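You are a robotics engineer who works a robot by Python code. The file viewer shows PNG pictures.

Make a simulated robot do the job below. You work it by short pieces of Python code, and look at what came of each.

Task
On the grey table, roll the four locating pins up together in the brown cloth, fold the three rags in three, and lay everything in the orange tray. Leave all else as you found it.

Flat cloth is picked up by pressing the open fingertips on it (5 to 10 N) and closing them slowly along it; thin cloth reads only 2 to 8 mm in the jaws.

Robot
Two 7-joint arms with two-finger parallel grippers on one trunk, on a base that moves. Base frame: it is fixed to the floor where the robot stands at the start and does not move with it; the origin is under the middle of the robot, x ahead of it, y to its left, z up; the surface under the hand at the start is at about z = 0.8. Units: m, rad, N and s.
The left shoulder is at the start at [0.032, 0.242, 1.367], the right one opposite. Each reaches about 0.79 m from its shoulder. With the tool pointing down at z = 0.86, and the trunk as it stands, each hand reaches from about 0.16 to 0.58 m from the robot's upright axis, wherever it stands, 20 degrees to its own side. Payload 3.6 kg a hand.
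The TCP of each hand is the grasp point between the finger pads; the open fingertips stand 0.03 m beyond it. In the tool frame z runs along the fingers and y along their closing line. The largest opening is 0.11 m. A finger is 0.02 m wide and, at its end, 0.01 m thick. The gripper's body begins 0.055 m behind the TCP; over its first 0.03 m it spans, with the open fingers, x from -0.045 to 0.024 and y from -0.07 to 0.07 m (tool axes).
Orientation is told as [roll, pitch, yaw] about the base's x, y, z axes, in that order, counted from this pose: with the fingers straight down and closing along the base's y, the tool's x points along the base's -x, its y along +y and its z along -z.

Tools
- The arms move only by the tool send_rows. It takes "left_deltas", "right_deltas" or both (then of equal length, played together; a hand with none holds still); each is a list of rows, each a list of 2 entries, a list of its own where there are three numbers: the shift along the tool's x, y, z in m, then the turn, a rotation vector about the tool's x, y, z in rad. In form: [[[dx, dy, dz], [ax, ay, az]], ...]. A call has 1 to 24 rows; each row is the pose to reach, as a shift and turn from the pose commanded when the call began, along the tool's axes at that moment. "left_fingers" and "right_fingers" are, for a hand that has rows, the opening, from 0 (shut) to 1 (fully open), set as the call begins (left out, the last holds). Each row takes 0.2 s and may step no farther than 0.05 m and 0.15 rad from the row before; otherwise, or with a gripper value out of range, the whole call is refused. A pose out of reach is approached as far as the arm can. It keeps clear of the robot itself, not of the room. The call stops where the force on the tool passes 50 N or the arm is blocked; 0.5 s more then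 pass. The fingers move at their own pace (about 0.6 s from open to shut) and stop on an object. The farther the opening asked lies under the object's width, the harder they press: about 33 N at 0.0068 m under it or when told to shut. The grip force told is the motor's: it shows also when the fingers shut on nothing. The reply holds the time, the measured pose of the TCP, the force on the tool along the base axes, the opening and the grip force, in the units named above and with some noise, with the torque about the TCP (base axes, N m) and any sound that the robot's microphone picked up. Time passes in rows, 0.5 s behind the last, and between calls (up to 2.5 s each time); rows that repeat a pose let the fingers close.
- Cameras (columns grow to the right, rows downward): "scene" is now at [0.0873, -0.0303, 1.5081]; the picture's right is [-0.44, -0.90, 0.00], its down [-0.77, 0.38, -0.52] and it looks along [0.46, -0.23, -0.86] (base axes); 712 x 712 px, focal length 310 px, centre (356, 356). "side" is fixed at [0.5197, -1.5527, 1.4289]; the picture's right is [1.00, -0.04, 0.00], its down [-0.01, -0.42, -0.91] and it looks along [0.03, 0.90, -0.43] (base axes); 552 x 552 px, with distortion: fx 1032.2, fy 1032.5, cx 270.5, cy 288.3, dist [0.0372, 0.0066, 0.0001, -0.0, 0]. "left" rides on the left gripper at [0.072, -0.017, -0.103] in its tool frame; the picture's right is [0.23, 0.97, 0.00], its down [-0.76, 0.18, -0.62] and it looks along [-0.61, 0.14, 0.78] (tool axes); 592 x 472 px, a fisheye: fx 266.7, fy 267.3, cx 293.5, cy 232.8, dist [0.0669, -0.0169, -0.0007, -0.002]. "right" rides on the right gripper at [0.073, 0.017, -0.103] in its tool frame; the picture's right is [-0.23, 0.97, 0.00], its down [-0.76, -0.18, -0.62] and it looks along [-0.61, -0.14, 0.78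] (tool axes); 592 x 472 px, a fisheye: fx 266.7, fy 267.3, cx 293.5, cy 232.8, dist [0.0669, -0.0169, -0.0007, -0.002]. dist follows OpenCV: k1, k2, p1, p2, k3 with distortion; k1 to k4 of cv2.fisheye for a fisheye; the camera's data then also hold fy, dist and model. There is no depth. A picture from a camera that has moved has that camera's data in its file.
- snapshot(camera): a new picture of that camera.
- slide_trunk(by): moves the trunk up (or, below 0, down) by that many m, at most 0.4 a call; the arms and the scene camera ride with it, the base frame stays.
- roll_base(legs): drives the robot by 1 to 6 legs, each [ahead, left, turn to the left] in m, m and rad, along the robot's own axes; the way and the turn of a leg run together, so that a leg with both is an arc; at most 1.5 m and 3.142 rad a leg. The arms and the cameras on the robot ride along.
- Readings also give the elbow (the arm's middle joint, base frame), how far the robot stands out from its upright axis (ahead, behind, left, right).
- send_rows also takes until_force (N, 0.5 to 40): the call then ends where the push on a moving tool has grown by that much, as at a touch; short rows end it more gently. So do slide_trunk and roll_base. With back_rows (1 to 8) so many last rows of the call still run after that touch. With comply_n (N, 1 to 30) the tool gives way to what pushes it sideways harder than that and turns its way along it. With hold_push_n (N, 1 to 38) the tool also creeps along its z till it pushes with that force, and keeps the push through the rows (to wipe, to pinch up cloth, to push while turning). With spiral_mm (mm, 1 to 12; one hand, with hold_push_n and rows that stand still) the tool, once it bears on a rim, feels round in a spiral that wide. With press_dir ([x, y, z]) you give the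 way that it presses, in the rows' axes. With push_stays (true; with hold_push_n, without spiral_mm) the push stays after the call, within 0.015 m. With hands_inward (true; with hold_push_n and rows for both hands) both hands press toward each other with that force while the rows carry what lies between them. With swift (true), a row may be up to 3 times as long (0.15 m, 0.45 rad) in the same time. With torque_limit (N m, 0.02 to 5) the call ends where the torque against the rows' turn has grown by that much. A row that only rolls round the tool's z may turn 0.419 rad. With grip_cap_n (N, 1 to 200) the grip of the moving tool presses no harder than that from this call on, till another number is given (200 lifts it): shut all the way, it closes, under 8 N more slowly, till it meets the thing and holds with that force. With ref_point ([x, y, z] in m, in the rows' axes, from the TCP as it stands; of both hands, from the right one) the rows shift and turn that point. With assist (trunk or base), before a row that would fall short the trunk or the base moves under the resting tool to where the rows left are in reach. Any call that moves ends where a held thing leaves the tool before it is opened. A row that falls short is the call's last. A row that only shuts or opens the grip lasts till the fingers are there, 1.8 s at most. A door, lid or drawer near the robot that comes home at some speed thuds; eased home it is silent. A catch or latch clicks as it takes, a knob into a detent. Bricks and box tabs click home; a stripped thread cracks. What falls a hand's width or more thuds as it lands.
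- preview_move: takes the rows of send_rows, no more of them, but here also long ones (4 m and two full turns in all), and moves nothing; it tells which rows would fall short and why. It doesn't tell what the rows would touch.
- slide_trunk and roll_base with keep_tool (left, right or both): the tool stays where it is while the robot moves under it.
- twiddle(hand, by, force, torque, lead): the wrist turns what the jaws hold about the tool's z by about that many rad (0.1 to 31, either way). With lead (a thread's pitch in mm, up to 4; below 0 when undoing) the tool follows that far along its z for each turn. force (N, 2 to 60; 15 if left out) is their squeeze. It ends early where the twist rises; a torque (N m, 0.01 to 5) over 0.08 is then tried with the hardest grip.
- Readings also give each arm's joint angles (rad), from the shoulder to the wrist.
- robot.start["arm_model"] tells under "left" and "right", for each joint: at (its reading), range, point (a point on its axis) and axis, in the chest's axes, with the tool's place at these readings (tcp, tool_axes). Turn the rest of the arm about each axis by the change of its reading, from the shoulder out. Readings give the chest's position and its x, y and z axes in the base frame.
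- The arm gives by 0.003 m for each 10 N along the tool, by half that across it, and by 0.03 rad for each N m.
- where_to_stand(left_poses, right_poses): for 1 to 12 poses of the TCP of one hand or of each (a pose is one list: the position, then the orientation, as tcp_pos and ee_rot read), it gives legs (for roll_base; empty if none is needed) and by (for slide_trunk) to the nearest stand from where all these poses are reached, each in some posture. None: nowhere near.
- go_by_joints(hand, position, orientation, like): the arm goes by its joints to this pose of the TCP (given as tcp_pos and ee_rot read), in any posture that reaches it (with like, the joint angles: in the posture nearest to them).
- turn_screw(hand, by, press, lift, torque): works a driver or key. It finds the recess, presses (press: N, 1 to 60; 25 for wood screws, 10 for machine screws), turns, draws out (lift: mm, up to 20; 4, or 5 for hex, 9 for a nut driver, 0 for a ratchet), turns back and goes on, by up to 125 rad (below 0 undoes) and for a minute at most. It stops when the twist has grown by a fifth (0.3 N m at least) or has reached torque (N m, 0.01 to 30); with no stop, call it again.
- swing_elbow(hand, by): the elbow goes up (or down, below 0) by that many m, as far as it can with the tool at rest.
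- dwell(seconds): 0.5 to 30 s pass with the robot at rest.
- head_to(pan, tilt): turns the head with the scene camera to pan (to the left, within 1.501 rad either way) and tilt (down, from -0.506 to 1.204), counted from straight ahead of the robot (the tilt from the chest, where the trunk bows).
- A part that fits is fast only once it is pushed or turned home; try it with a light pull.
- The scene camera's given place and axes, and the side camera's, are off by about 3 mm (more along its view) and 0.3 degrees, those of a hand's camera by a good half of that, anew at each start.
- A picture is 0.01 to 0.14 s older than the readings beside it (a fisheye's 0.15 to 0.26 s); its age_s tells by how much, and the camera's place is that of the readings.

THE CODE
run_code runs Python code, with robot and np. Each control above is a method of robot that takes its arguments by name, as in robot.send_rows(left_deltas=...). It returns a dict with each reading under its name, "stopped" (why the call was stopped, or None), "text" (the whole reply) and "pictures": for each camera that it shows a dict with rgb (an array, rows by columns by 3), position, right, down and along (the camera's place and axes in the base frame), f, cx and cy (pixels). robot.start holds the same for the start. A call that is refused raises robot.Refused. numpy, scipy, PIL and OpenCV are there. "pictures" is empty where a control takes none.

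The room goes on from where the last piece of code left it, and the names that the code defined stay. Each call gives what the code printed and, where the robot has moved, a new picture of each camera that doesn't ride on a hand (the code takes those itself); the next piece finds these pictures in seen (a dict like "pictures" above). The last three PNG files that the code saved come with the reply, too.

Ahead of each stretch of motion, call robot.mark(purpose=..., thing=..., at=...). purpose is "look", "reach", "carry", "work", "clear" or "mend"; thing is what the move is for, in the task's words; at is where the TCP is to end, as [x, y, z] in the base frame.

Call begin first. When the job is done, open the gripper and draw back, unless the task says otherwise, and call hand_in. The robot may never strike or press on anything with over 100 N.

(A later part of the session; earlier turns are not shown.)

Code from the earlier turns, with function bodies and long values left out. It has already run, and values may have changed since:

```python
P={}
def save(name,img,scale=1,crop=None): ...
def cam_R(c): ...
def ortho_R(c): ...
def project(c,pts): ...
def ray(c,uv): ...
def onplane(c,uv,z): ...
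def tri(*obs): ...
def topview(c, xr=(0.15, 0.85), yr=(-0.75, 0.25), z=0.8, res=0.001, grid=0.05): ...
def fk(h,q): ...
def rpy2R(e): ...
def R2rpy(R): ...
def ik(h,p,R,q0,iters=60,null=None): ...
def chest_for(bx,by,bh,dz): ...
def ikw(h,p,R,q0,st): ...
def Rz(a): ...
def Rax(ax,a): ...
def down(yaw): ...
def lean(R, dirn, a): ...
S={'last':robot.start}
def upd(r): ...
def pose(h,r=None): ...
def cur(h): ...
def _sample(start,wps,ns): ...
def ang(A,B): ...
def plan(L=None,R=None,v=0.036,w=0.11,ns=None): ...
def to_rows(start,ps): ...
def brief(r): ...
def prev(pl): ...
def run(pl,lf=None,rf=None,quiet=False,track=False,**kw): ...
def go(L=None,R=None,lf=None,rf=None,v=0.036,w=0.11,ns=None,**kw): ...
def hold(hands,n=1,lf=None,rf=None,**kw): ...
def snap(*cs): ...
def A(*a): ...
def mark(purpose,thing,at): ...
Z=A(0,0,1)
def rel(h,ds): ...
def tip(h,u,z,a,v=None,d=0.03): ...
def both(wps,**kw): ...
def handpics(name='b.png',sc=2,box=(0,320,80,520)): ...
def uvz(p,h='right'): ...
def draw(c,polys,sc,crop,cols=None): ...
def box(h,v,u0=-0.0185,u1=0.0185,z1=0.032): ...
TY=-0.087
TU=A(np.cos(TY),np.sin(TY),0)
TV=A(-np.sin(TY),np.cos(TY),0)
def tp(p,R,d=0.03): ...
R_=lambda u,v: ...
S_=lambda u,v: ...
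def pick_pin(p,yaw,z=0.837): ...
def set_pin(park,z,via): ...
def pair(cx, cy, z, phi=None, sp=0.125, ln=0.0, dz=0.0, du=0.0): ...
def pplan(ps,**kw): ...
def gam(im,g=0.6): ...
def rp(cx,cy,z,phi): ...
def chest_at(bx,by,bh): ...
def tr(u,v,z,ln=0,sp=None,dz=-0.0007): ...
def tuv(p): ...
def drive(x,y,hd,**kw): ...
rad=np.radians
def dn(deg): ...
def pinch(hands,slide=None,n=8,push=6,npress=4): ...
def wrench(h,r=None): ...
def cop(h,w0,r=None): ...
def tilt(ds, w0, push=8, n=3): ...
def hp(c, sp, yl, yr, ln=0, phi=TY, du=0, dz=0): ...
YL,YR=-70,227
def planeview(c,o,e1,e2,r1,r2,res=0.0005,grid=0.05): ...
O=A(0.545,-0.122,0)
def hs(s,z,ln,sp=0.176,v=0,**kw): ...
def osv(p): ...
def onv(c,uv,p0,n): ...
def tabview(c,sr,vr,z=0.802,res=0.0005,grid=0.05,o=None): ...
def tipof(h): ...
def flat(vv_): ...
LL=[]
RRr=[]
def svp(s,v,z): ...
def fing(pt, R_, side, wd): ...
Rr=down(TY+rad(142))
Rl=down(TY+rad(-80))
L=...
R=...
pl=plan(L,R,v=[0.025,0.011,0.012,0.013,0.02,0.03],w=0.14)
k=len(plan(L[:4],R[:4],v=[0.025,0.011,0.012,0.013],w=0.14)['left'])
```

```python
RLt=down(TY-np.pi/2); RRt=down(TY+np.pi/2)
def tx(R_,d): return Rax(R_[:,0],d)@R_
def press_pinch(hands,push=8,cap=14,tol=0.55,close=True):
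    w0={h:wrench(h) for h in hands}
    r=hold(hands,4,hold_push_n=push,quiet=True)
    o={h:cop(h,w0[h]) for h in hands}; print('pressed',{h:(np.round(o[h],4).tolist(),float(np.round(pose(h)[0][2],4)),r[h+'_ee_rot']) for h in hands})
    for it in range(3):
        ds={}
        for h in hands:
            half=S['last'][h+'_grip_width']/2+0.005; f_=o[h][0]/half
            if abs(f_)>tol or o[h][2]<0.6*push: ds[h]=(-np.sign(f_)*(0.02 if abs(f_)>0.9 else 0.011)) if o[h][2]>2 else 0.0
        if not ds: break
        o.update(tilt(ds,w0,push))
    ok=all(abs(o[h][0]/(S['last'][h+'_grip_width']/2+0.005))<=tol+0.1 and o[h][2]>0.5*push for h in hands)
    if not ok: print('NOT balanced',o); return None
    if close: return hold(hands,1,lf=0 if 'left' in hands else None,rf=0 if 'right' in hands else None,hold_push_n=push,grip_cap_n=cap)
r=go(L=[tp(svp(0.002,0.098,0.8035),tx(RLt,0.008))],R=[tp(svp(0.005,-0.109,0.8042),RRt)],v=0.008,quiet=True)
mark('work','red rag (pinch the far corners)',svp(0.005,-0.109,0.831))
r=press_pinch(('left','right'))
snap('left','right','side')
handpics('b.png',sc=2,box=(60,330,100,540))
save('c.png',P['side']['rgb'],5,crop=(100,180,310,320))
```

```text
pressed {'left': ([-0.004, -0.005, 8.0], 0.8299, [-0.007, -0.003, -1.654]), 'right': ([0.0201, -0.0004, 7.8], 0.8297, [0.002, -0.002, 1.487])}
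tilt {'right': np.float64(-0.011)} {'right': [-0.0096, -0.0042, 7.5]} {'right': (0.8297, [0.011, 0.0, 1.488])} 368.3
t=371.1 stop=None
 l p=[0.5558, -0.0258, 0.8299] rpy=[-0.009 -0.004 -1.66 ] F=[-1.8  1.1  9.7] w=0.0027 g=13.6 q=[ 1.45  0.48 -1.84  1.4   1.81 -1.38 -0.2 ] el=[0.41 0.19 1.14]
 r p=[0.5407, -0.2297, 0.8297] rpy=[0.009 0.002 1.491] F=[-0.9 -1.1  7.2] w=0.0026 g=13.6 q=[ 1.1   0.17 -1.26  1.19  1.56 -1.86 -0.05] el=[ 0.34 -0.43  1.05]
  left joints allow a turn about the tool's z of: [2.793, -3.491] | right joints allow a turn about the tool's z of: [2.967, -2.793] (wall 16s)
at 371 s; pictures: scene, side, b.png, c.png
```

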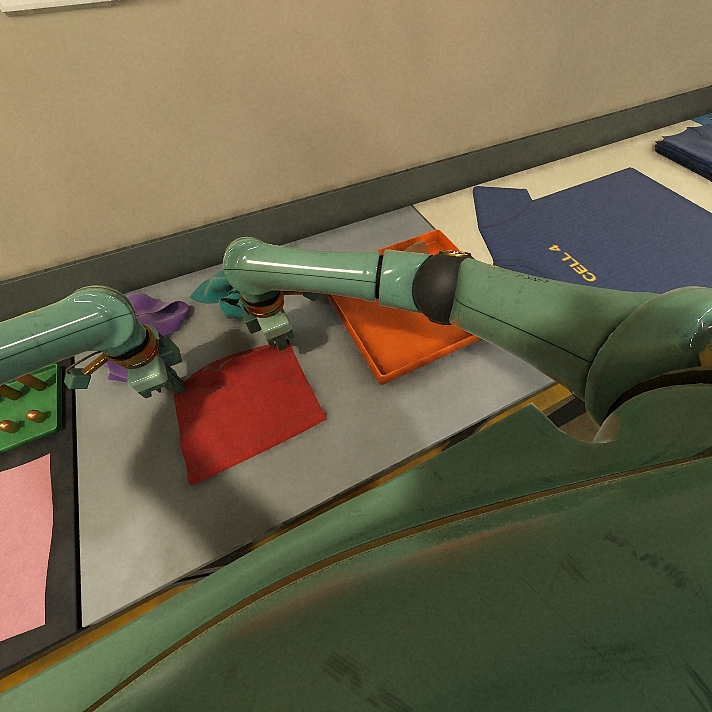

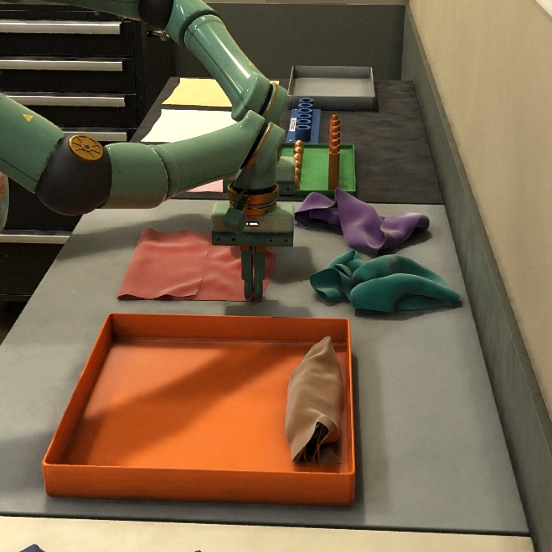

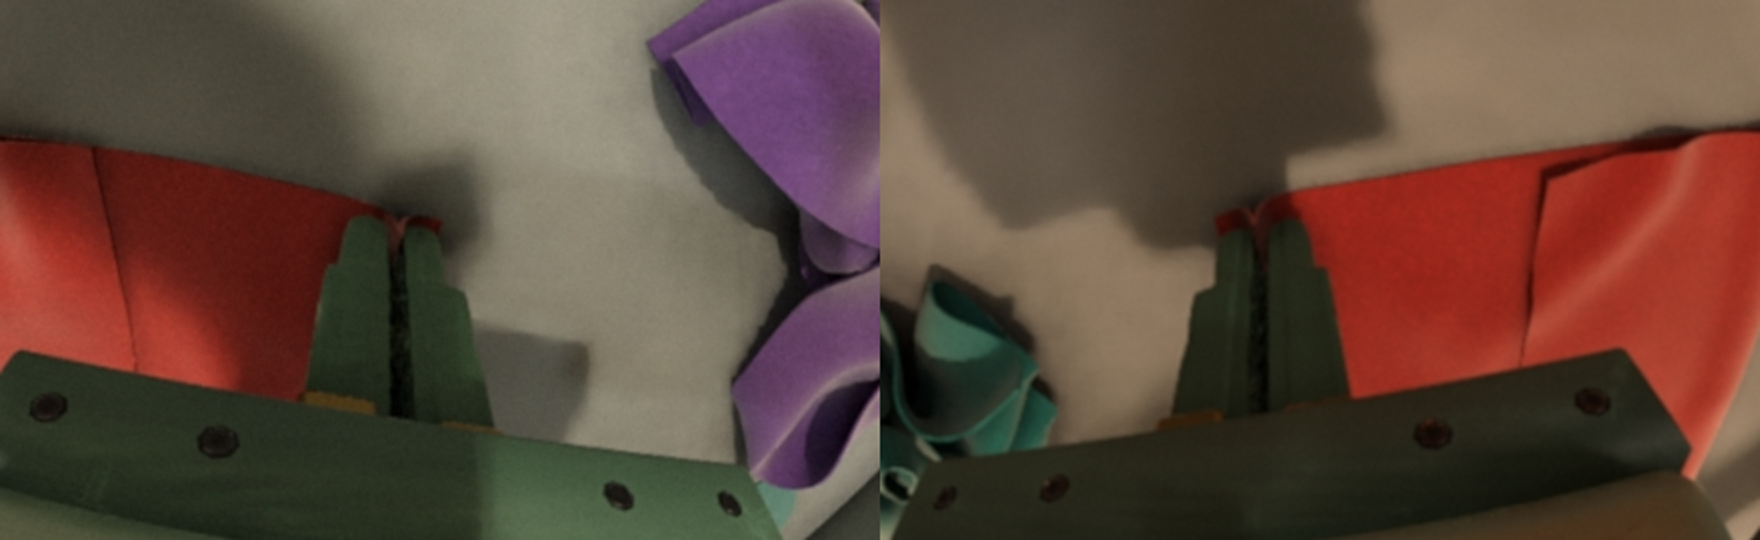

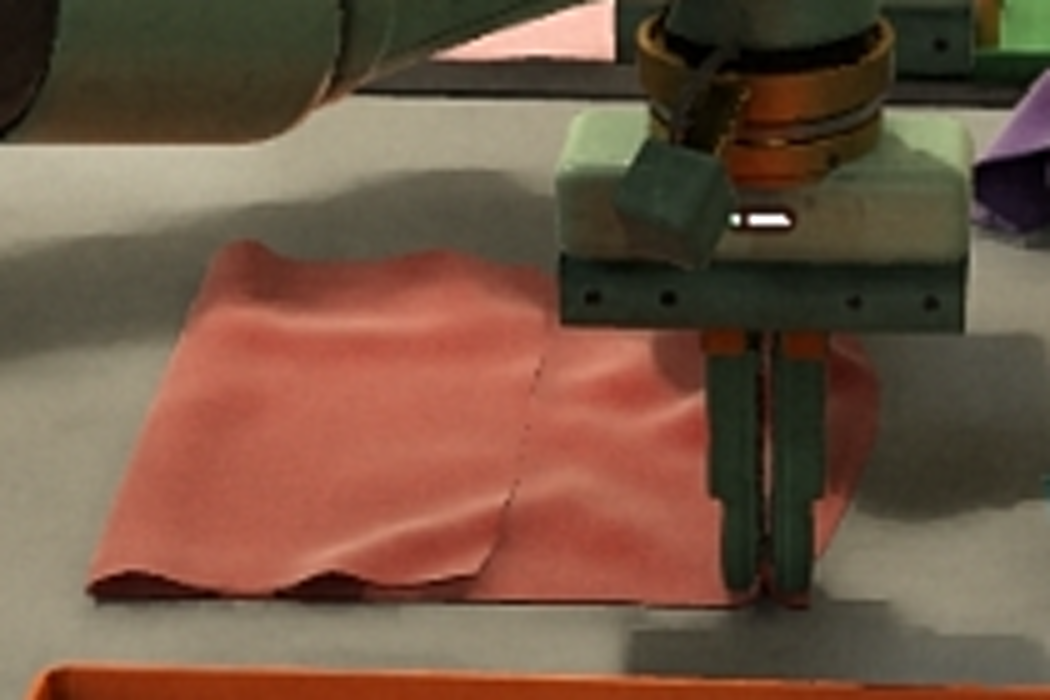

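```python
def hu(s,z,ln,sp=0.205,v=-0.0055,ds=0.0): return hp(O+s*TU+v*TV+z*Z,sp,-90,90,ln,du=ds)
w=[hu(-0.008,0.826,3,ds=-0.002),hu(-0.038,0.856,10,sp=0.203),hu(-0.075,0.865,17,sp=0.203),hu(-0.110,0.851,23,sp=0.203),hu(-0.131,0.831,26,sp=0.203),hu(-0.139,0.819,26,sp=0.203)]
pl=pplan(w,v=[0.015,0.02,0.02,0.02,0.016,0.01]); print(len(pl['left'])); rr=prev(pl)
if 'every row' in rr['text']:
    mark('work','red rag (fold the last third)',w[-1][1][0])
    r=run(pl,grip_cap_n=200)
    snap('left','right','side','scene')
    handpics('b.png',sc=2,box=(60,330,100,540))
    save('c.png',P['side']['rgb'],5,crop=(80,180,290,320))
    save('a.png',np.hstack([tabview(P[c],(-0.25,0.05),(-0.15,0.15),z=0.804) for c in ('left','right','scene')]),1)
```

```text
15
preview n=15: every row is in reach
t=374.8 stop=None
 l p=[0.4018, -0.0131, 0.8416] rpy=[ 0.459  0.002 -1.653] F=[ 0.9 -0.3 -0.5] w=0.0024 g=32.9 q=[ 1.36  0.69 -2.06  2.28  0.93 -1.65  0.82] el=[0.37 0.26 1.12]
 r p=[0.385, -0.2161, 0.8433] rpy=[-0.452 -0.004  1.48 ] F=[ 0.1  0.1 -0.1] w=0.0024 g=33.0 q=[ 0.94  0.41 -1.58  2.1   1.06 -2.08  0.76] el=[ 0.28 -0.5   1.01]
  left joints allow a turn about the tool's z of: [4.189, -3.665] | right joints allow a turn about the tool's z of: [3.316, -4.363] (wall 20s)
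at 375 s; pictures: scene, side, b.png, c.png, a.png
```

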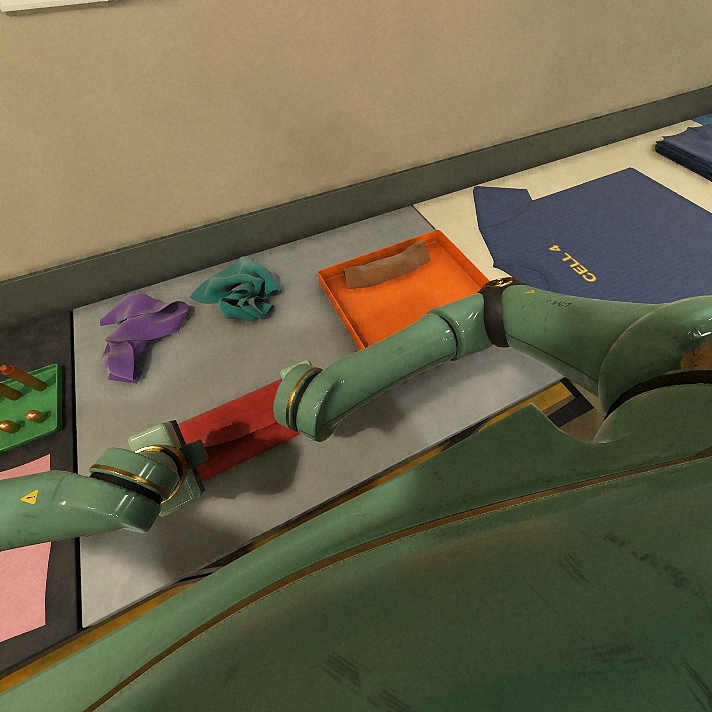

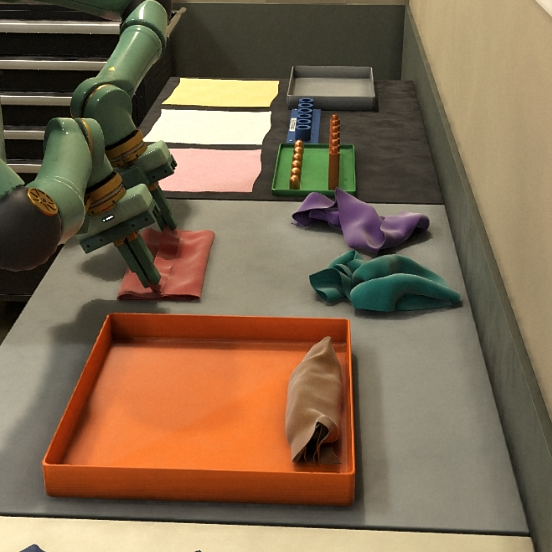

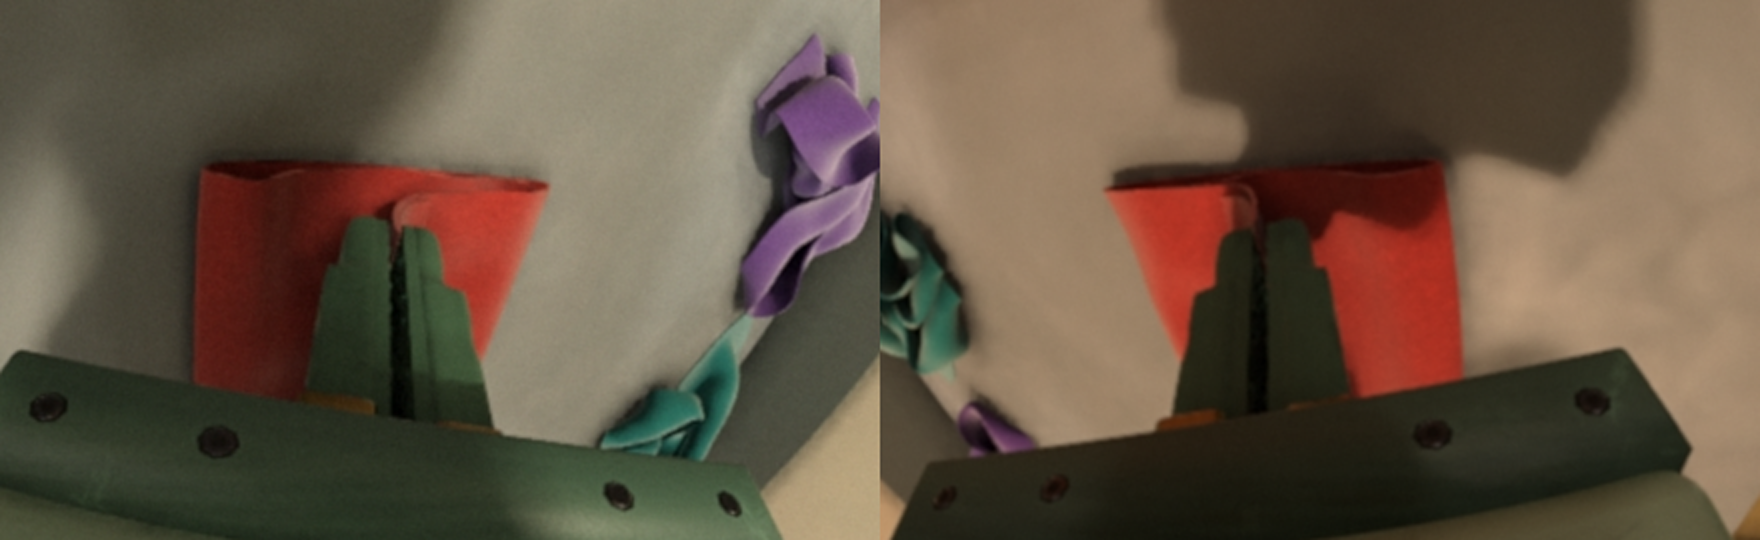

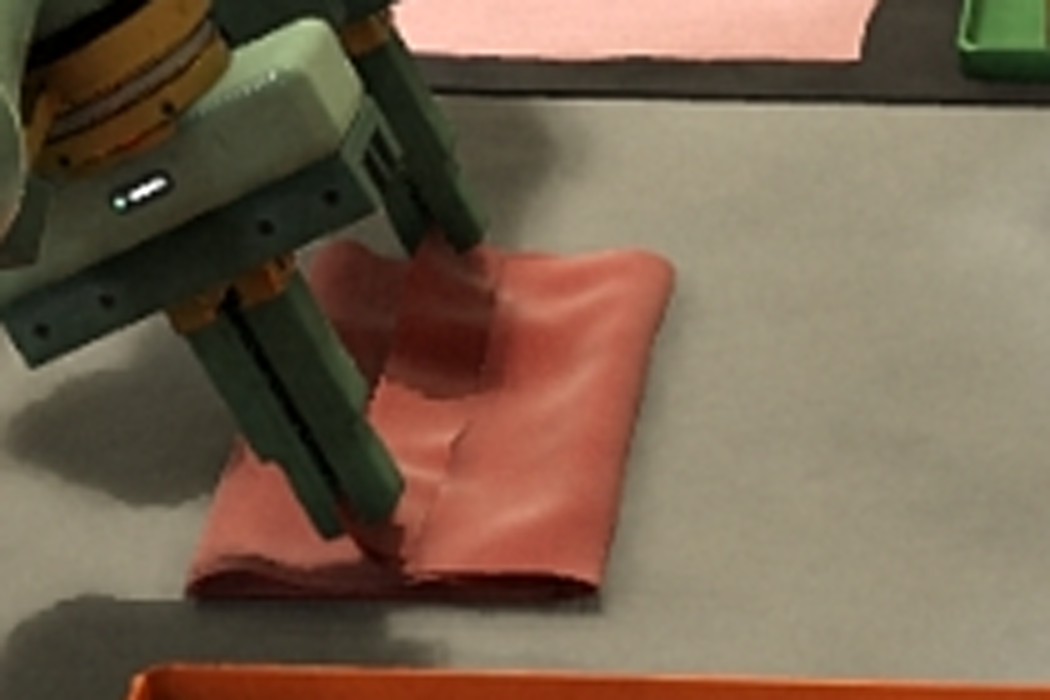

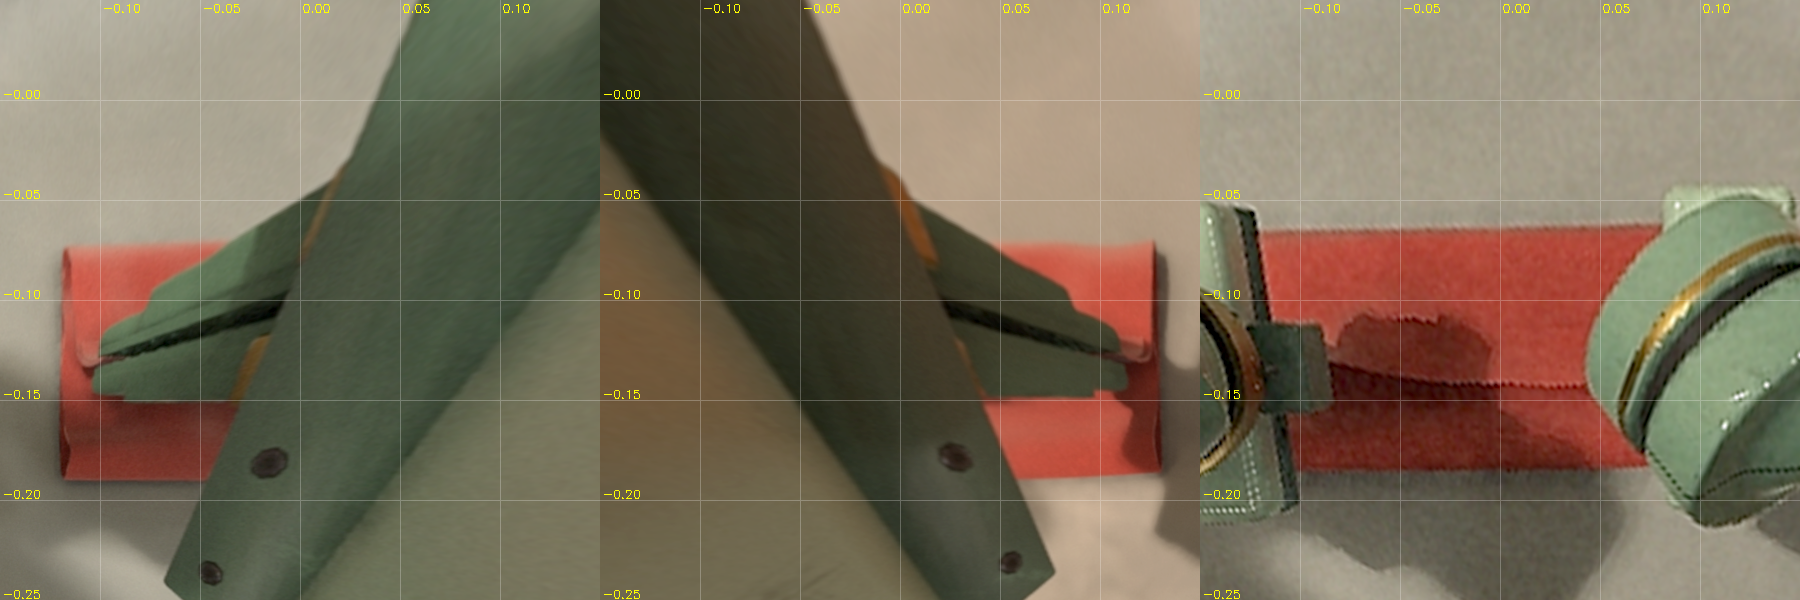

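```python
w=[hu(-0.140,0.824,24,sp=0.203),hu(-0.137,0.850,12,sp=0.203),hu(-0.122,0.862,2,sp=0.19)]
pl=pplan(w,v=[0.006,0.014,0.012],ns=[2,2,2]); rr=prev(pl)
mark('clear','red rag (last third)',w[-1][1][0])
r=run(pl,lf=0.03,rf=0.03)
snap('left','right','side','scene')
handpics('b.png',sc=2,box=(60,330,100,540))
save('c.png',P['side']['rgb'],5,crop=(80,180,290,320))
save('a.png',np.hstack([tabview(P[c],(-0.25,0.05),(-0.15,0.15),z=0.804) for c in ('left','right','scene')]),1)
```

```text
preview n=8: every row is in reach
t=376.9 stop=None
 l p=[0.4305, -0.0227, 0.8924] rpy=[ 0.03   0.002 -1.658] F=[0.3 0.5 0. ] w=0.0304 g=0.1 q=[ 1.6   0.67 -1.92  2.08  1.69 -1.48  0.34] el=[0.39 0.25 1.18]
 r p=[0.4129, -0.2108, 0.8922] rpy=[-0.033  0.     1.484] F=[-0.3 -0.2  0. ] w=0.0304 g=0.0 q=[ 1.12  0.36 -1.38  1.9   1.74 -2.11  0.61] el=[ 0.32 -0.49  1.06]
  left joints allow a turn about the tool's z of: [3.316, -2.618] | right joints allow a turn about the tool's z of: [2.443, -3.84] (wall 4s)
at 377 s; pictures: scene, side, b.png, c.png, a.png
```

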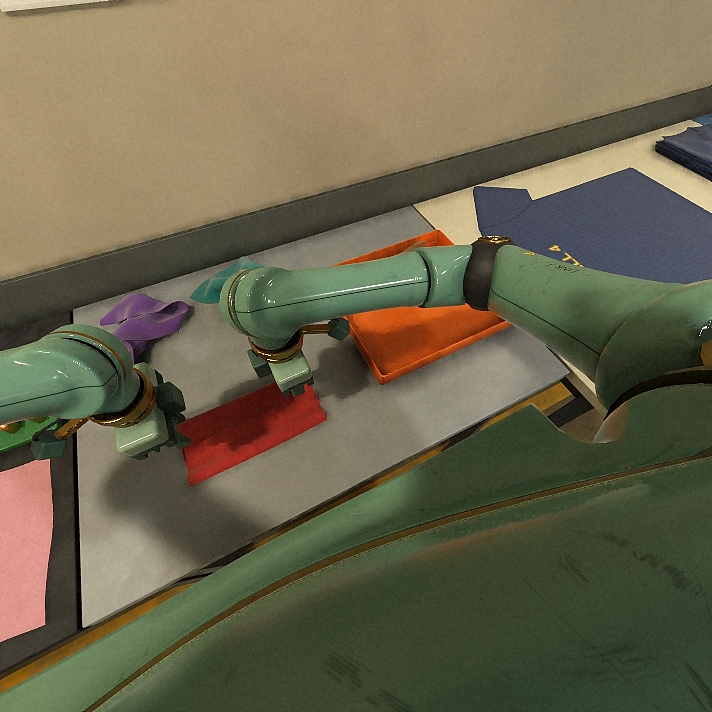

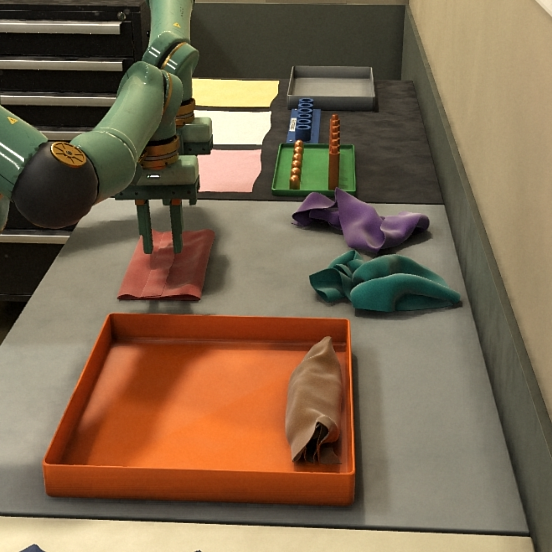

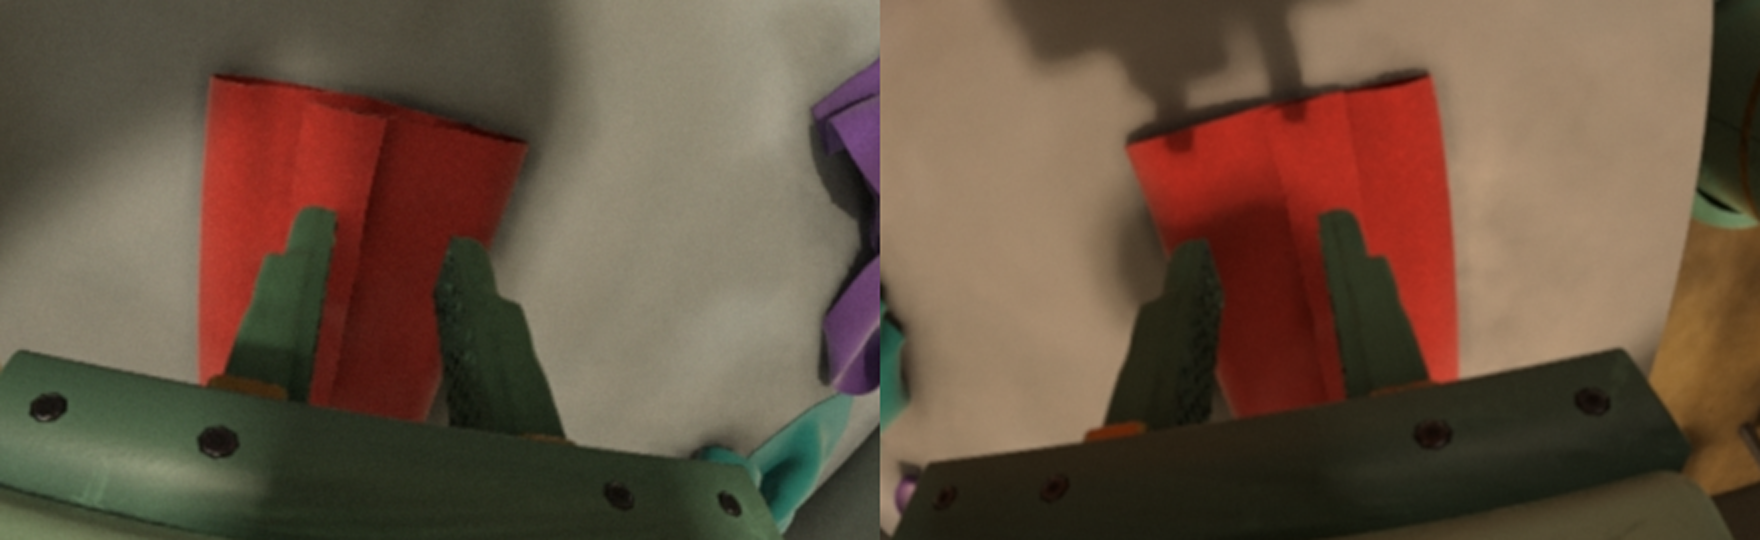

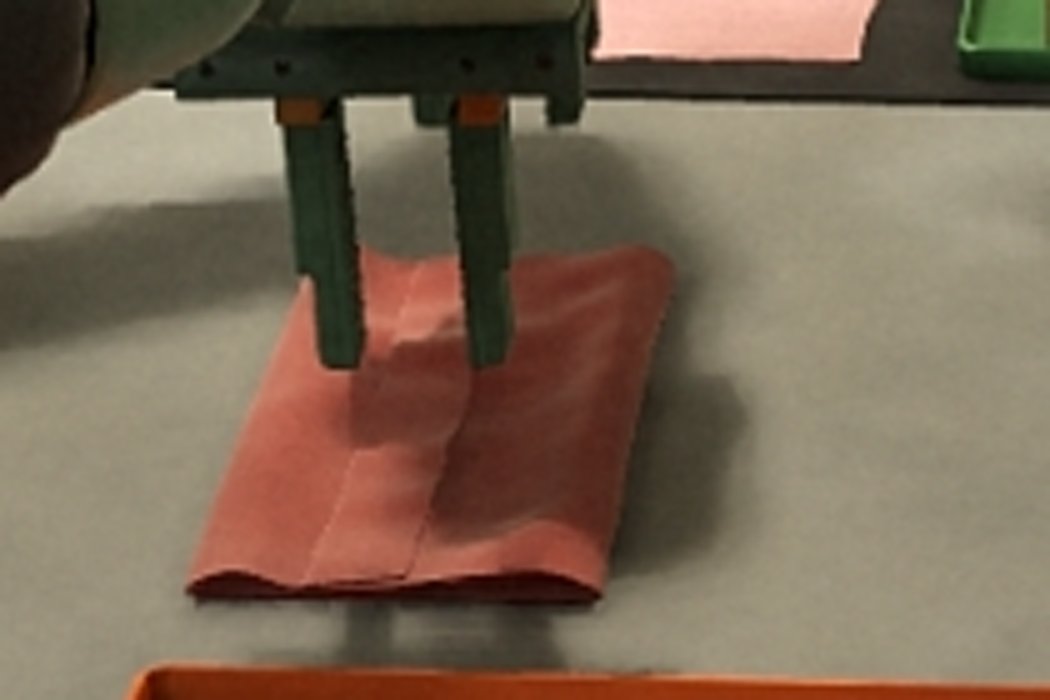

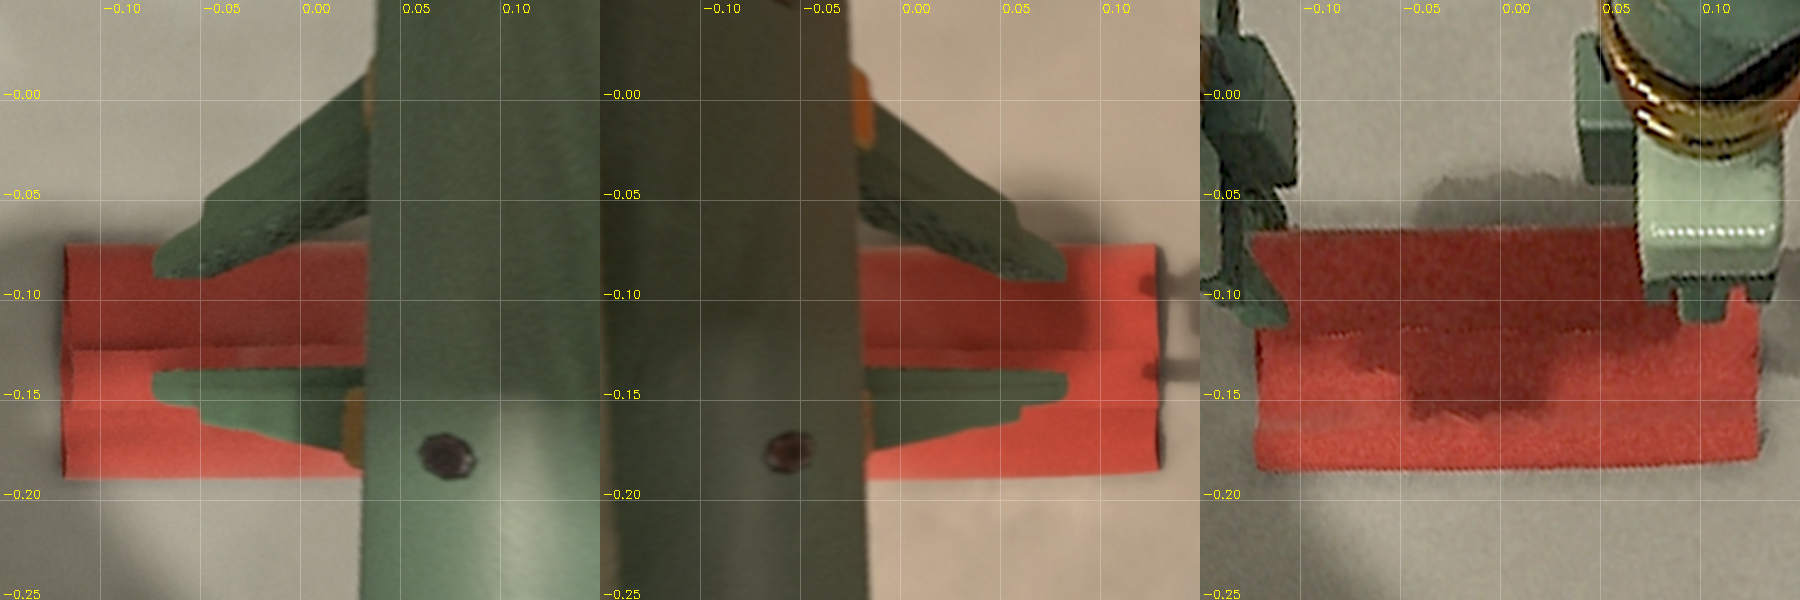

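```python
OPN=0.08
def hf(sf,dz,vl=0.058,vr=-0.070,z0=0.8040):
    return [tp(svp(sf-OPN/2,vl,z0+dz),tx(RLt,0.010)),tp(svp(sf-OPN/2,vr,z0+0.0002+dz),tx(RRt,-0.010))]
w=[hf(-0.112,0.025),hf(-0.117,0.004),hf(-0.119,0.0),hf(-0.131,0.0),hf(-0.137,0.006)]
pl=pplan(w,v=[0.022,0.011,0.004,0.005,0.005]); rr=prev(pl)
mark('mend','red rag (turn the folded-back hem out)',hf(-0.183,0.001)[1][0])
r=run(pl,lf=OPN,rf=OPN)
snap('left','right','side')
handpics('b.png',sc=2,box=(60,330,100,540))
save('c.png',P['side']['rgb'],6,crop=(80,200,250,320))
```

```text
preview n=12: every row is in reach
t=379.5 stop=None
 l p=[0.3735, -0.049, 0.8404] rpy=[-0.007 -0.002 -1.658] F=[0.3 0.2 0. ] w=0.0804 g=0.0 q=[ 1.46  0.56 -1.98  2.1   1.53 -1.46  0.52] el=[0.4  0.22 1.14]
 r p=[0.3624, -0.1756, 0.8395] rpy=[0.011 0.003 1.482] F=[-0.2  0.   0.1] w=0.0800 g=0.0 q=[ 0.99  0.27 -1.46  1.88  1.6  -2.07  0.67] el=[ 0.31 -0.46  1.02]
  left joints allow a turn about the tool's z of: [3.491, -2.443] | right joints allow a turn about the tool's z of: [2.269, -3.665] (wall 9s)
at 380 s; pictures: scene, side, b.png, c.png
```

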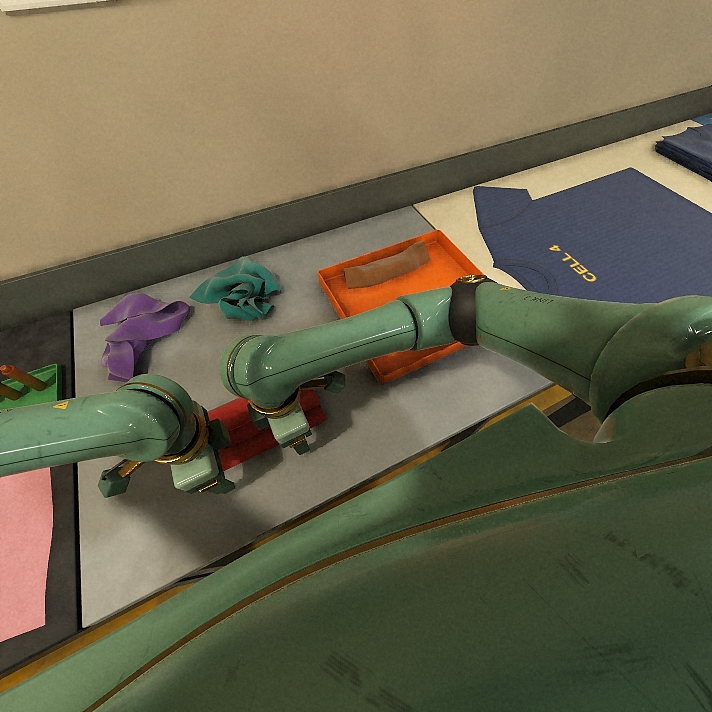

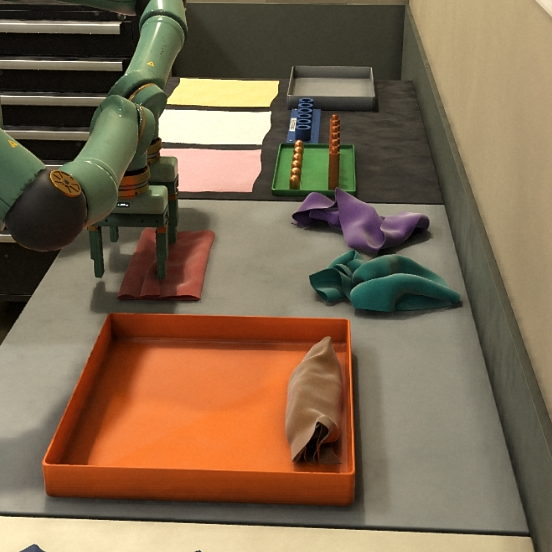

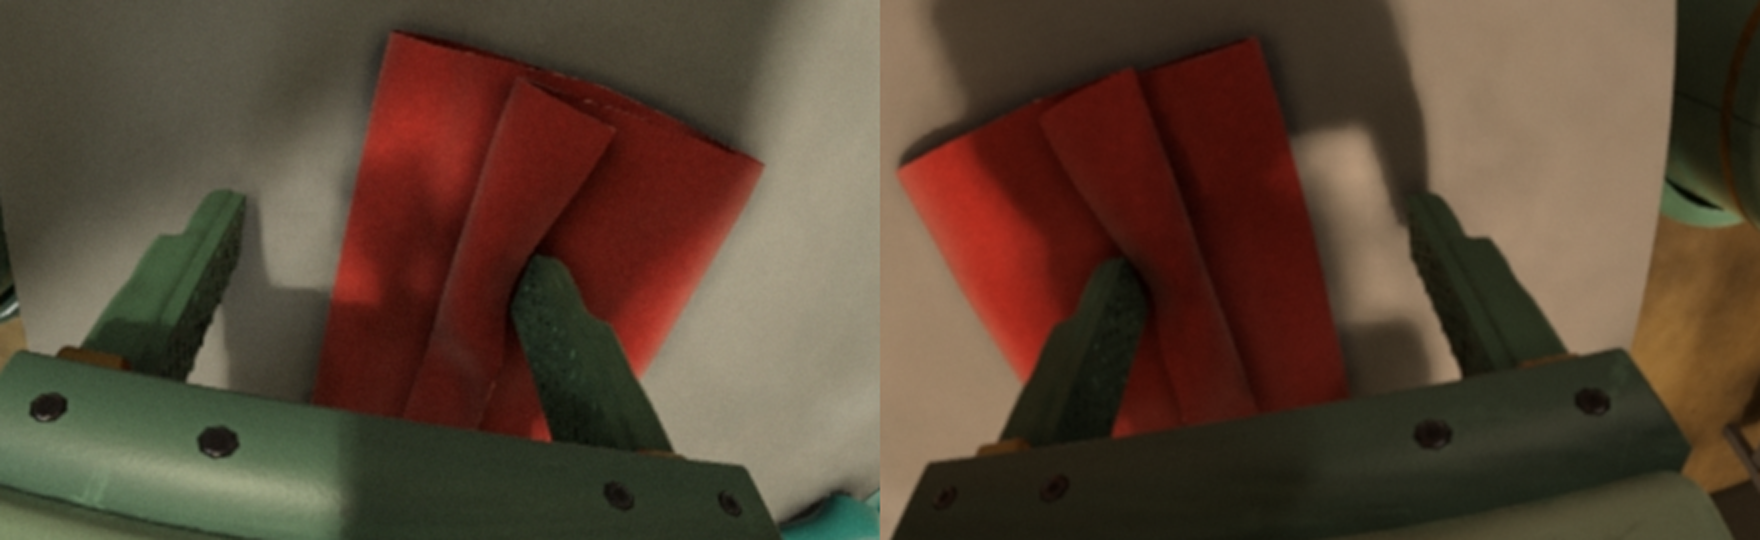

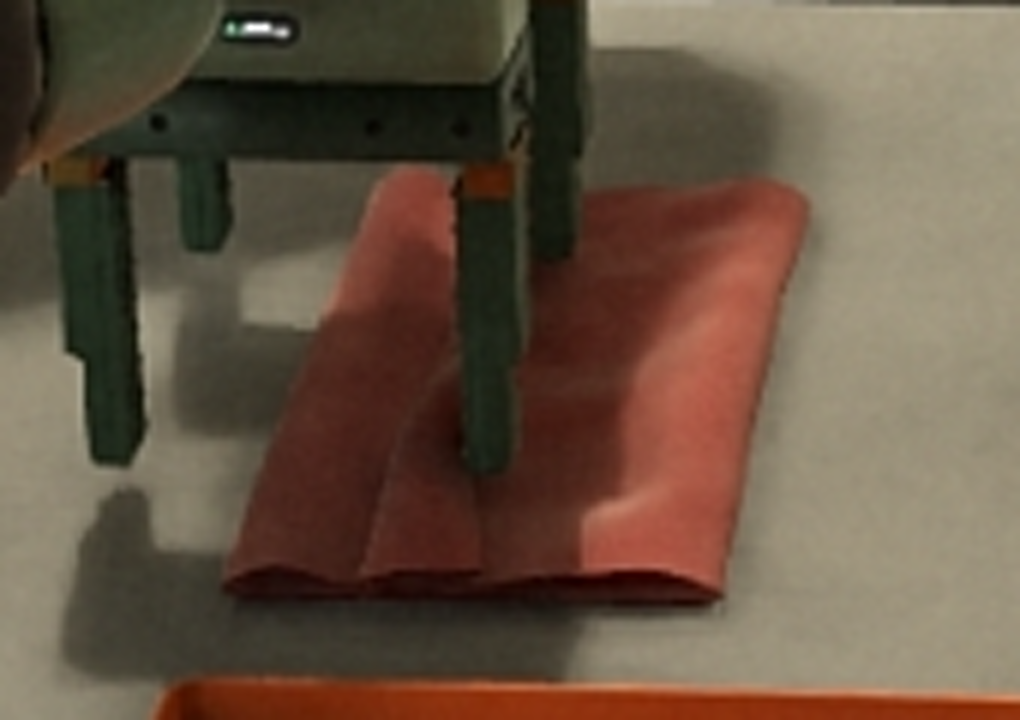

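```python
w=[hf(-0.145,0.0105),hf(-0.157,0.0125),hf(-0.170,0.0105),hf(-0.180,0.005),hf(-0.187,0.0012),hf(-0.197,0.001),hf(-0.200,0.020)]
pl=pplan(w,v=[0.006,0.007,0.007,0.007,0.007,0.007,0.012]); rr=prev(pl)
r=run(pl)
snap('left','right','side','scene')
handpics('b.png',sc=2,box=(60,330,100,540))
save('c.png',P['side']['rgb'],6,crop=(80,200,250,320))
save('a.png',np.hstack([tabview(P[c],(-0.25,0.05),(-0.15,0.15),z=0.805) for c in ('left','right','scene')]),1)
```

```text
preview n=14: every row is in reach
t=383.0 stop=None
 l p=[0.3109, -0.043, 0.8541] rpy=[-0.014  0.002 -1.66 ] F=[ 0.1  0.5 -0.1] w=0.0804 g=0.1 q=[ 1.45  0.56 -2.04  2.31  1.47 -1.54  0.77] el=[0.4  0.22 1.14]
 r p=[0.2998, -0.171, 0.8535] rpy=[0.014 0.006 1.482] F=[-0.1  0.   0. ] w=0.0800 g=0.0 q=[ 0.99  0.27 -1.56  2.08  1.65 -2.15  0.93] el=[ 0.31 -0.46  1.02]
  left joints allow a turn about the tool's z of: [3.84, -2.269] | right joints allow a turn about the tool's z of: [2.094, -4.014] (wall 13s)
at 383 s; pictures: scene, side, b.png, c.png, a.png
```

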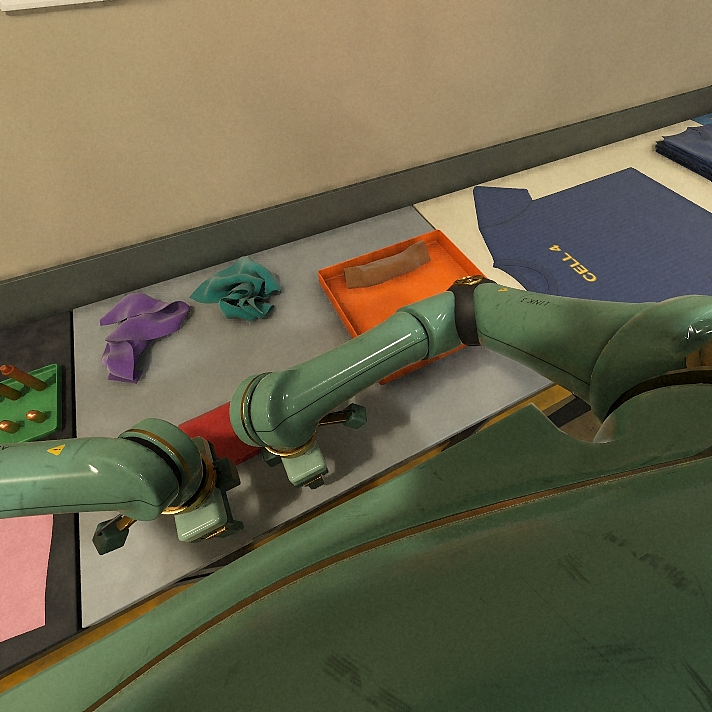

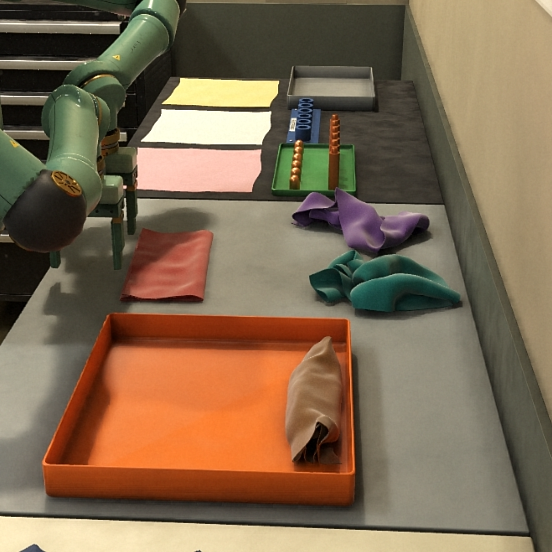

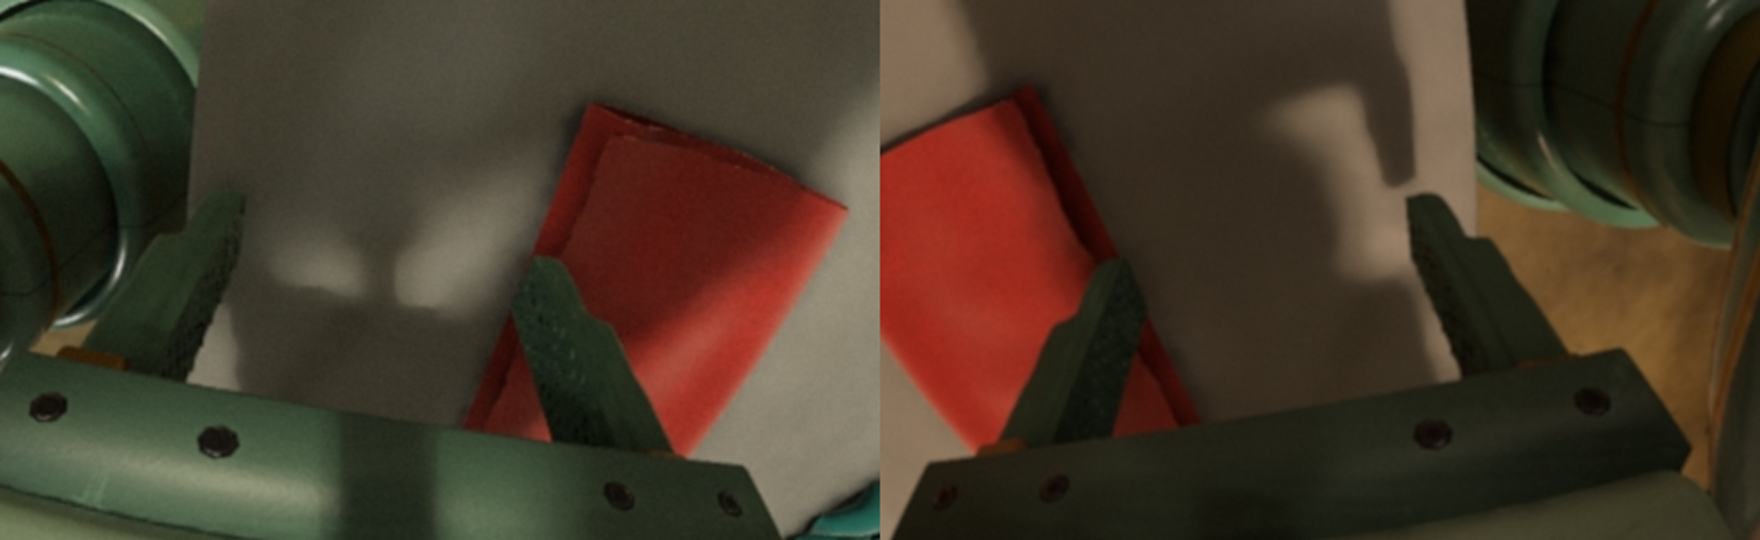

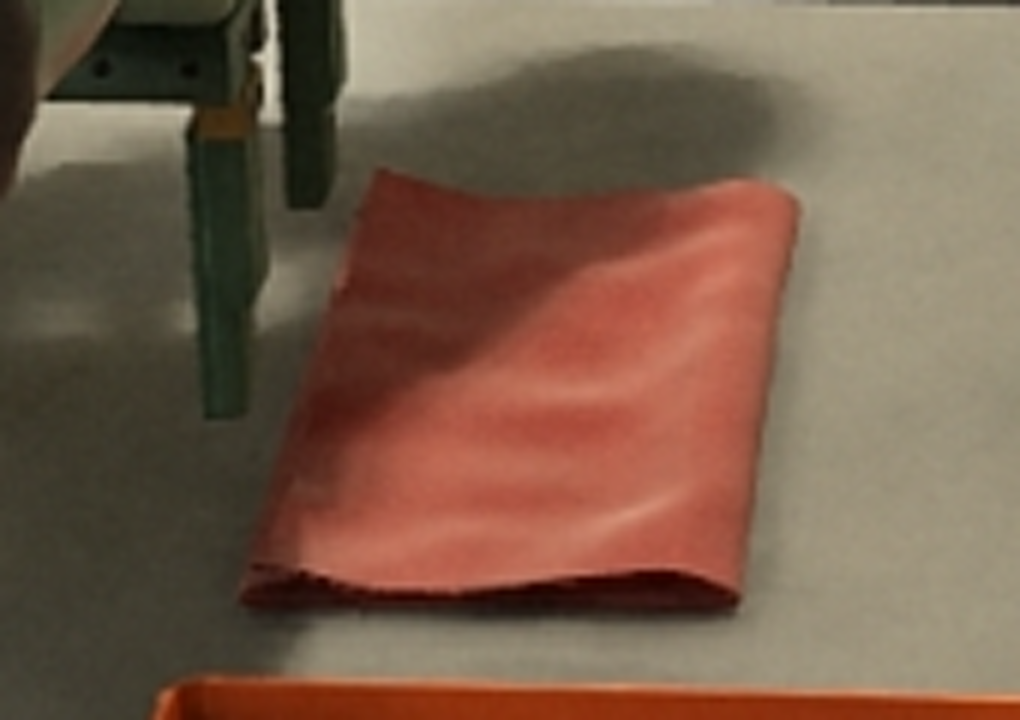

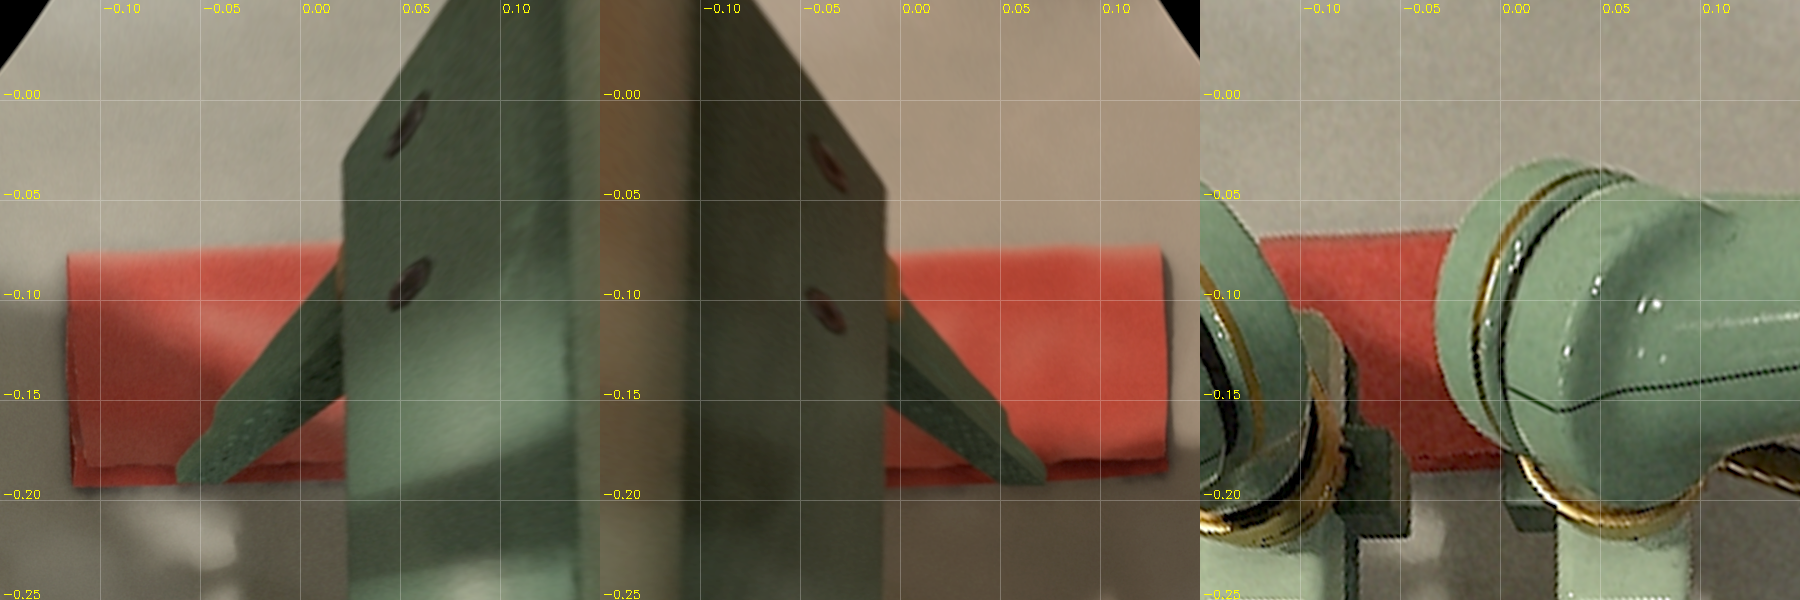

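```python
def he(s,z,vl,vr,dl=0.008,dr=-0.006): return [tp(svp(s,vl,z),tx(RLt,dl)),tp(svp(s,vr,z+0.0004),tx(RRt,dr))]
w=[he(-0.185,0.832,0.08,-0.095),he(-0.136,0.826,0.096,-0.114),he(-0.134,0.8062,0.097,-0.115)]
pl=pplan(w,v=[0.03,0.025,0.009]); rr=prev(pl)
mark('reach','red rag (folded, both ends)',w[-1][1][0])
r=run(pl,lf=0.046,rf=0.046,quiet=True)
mark('work','red rag (pinch both ends)',w[-1][1][0]-0.003*Z)
r=press_pinch(('left','right'))
snap('left','right','side')
handpics('b.png',sc=2,box=(60,330,100,540))
save('c.png',P['side']['rgb'],6,crop=(80,200,250,320))
```

```text
preview n=9: every row is in reach
pressed {'left': ([-0.0002, 0.0052, 8.4], 0.8321, [-0.007, -0.004, -1.658]), 'right': ([0.0017, 0.0068, 8.2], 0.8326, [0.009, -0.003, 1.482])}
t=389.2 stop=None
 l p=[0.42, -0.0148, 0.8324] rpy=[-0.01  -0.009 -1.66 ] F=[-1.6 -1.8  8.5] w=0.0047 g=10.4 q=[ 1.45  0.66 -1.96  1.98  1.56 -1.39  0.26] el=[0.39 0.25 1.14]
 r p=[0.4005, -0.2243, 0.8326] rpy=[ 0.005 -0.004  1.48 ] F=[-0.4  1.5  8.1] w=0.0080 g=13.6 q=[ 0.97  0.39 -1.38  1.84  1.57 -2.    0.45] el=[ 0.29 -0.49  1.02]
  left joints allow a turn about the tool's z of: [3.142, -2.618] | right joints allow a turn about the tool's z of: [2.443, -3.316] (wall 21s)
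at 389 s; pictures: scene, side, b.png, c.png
```

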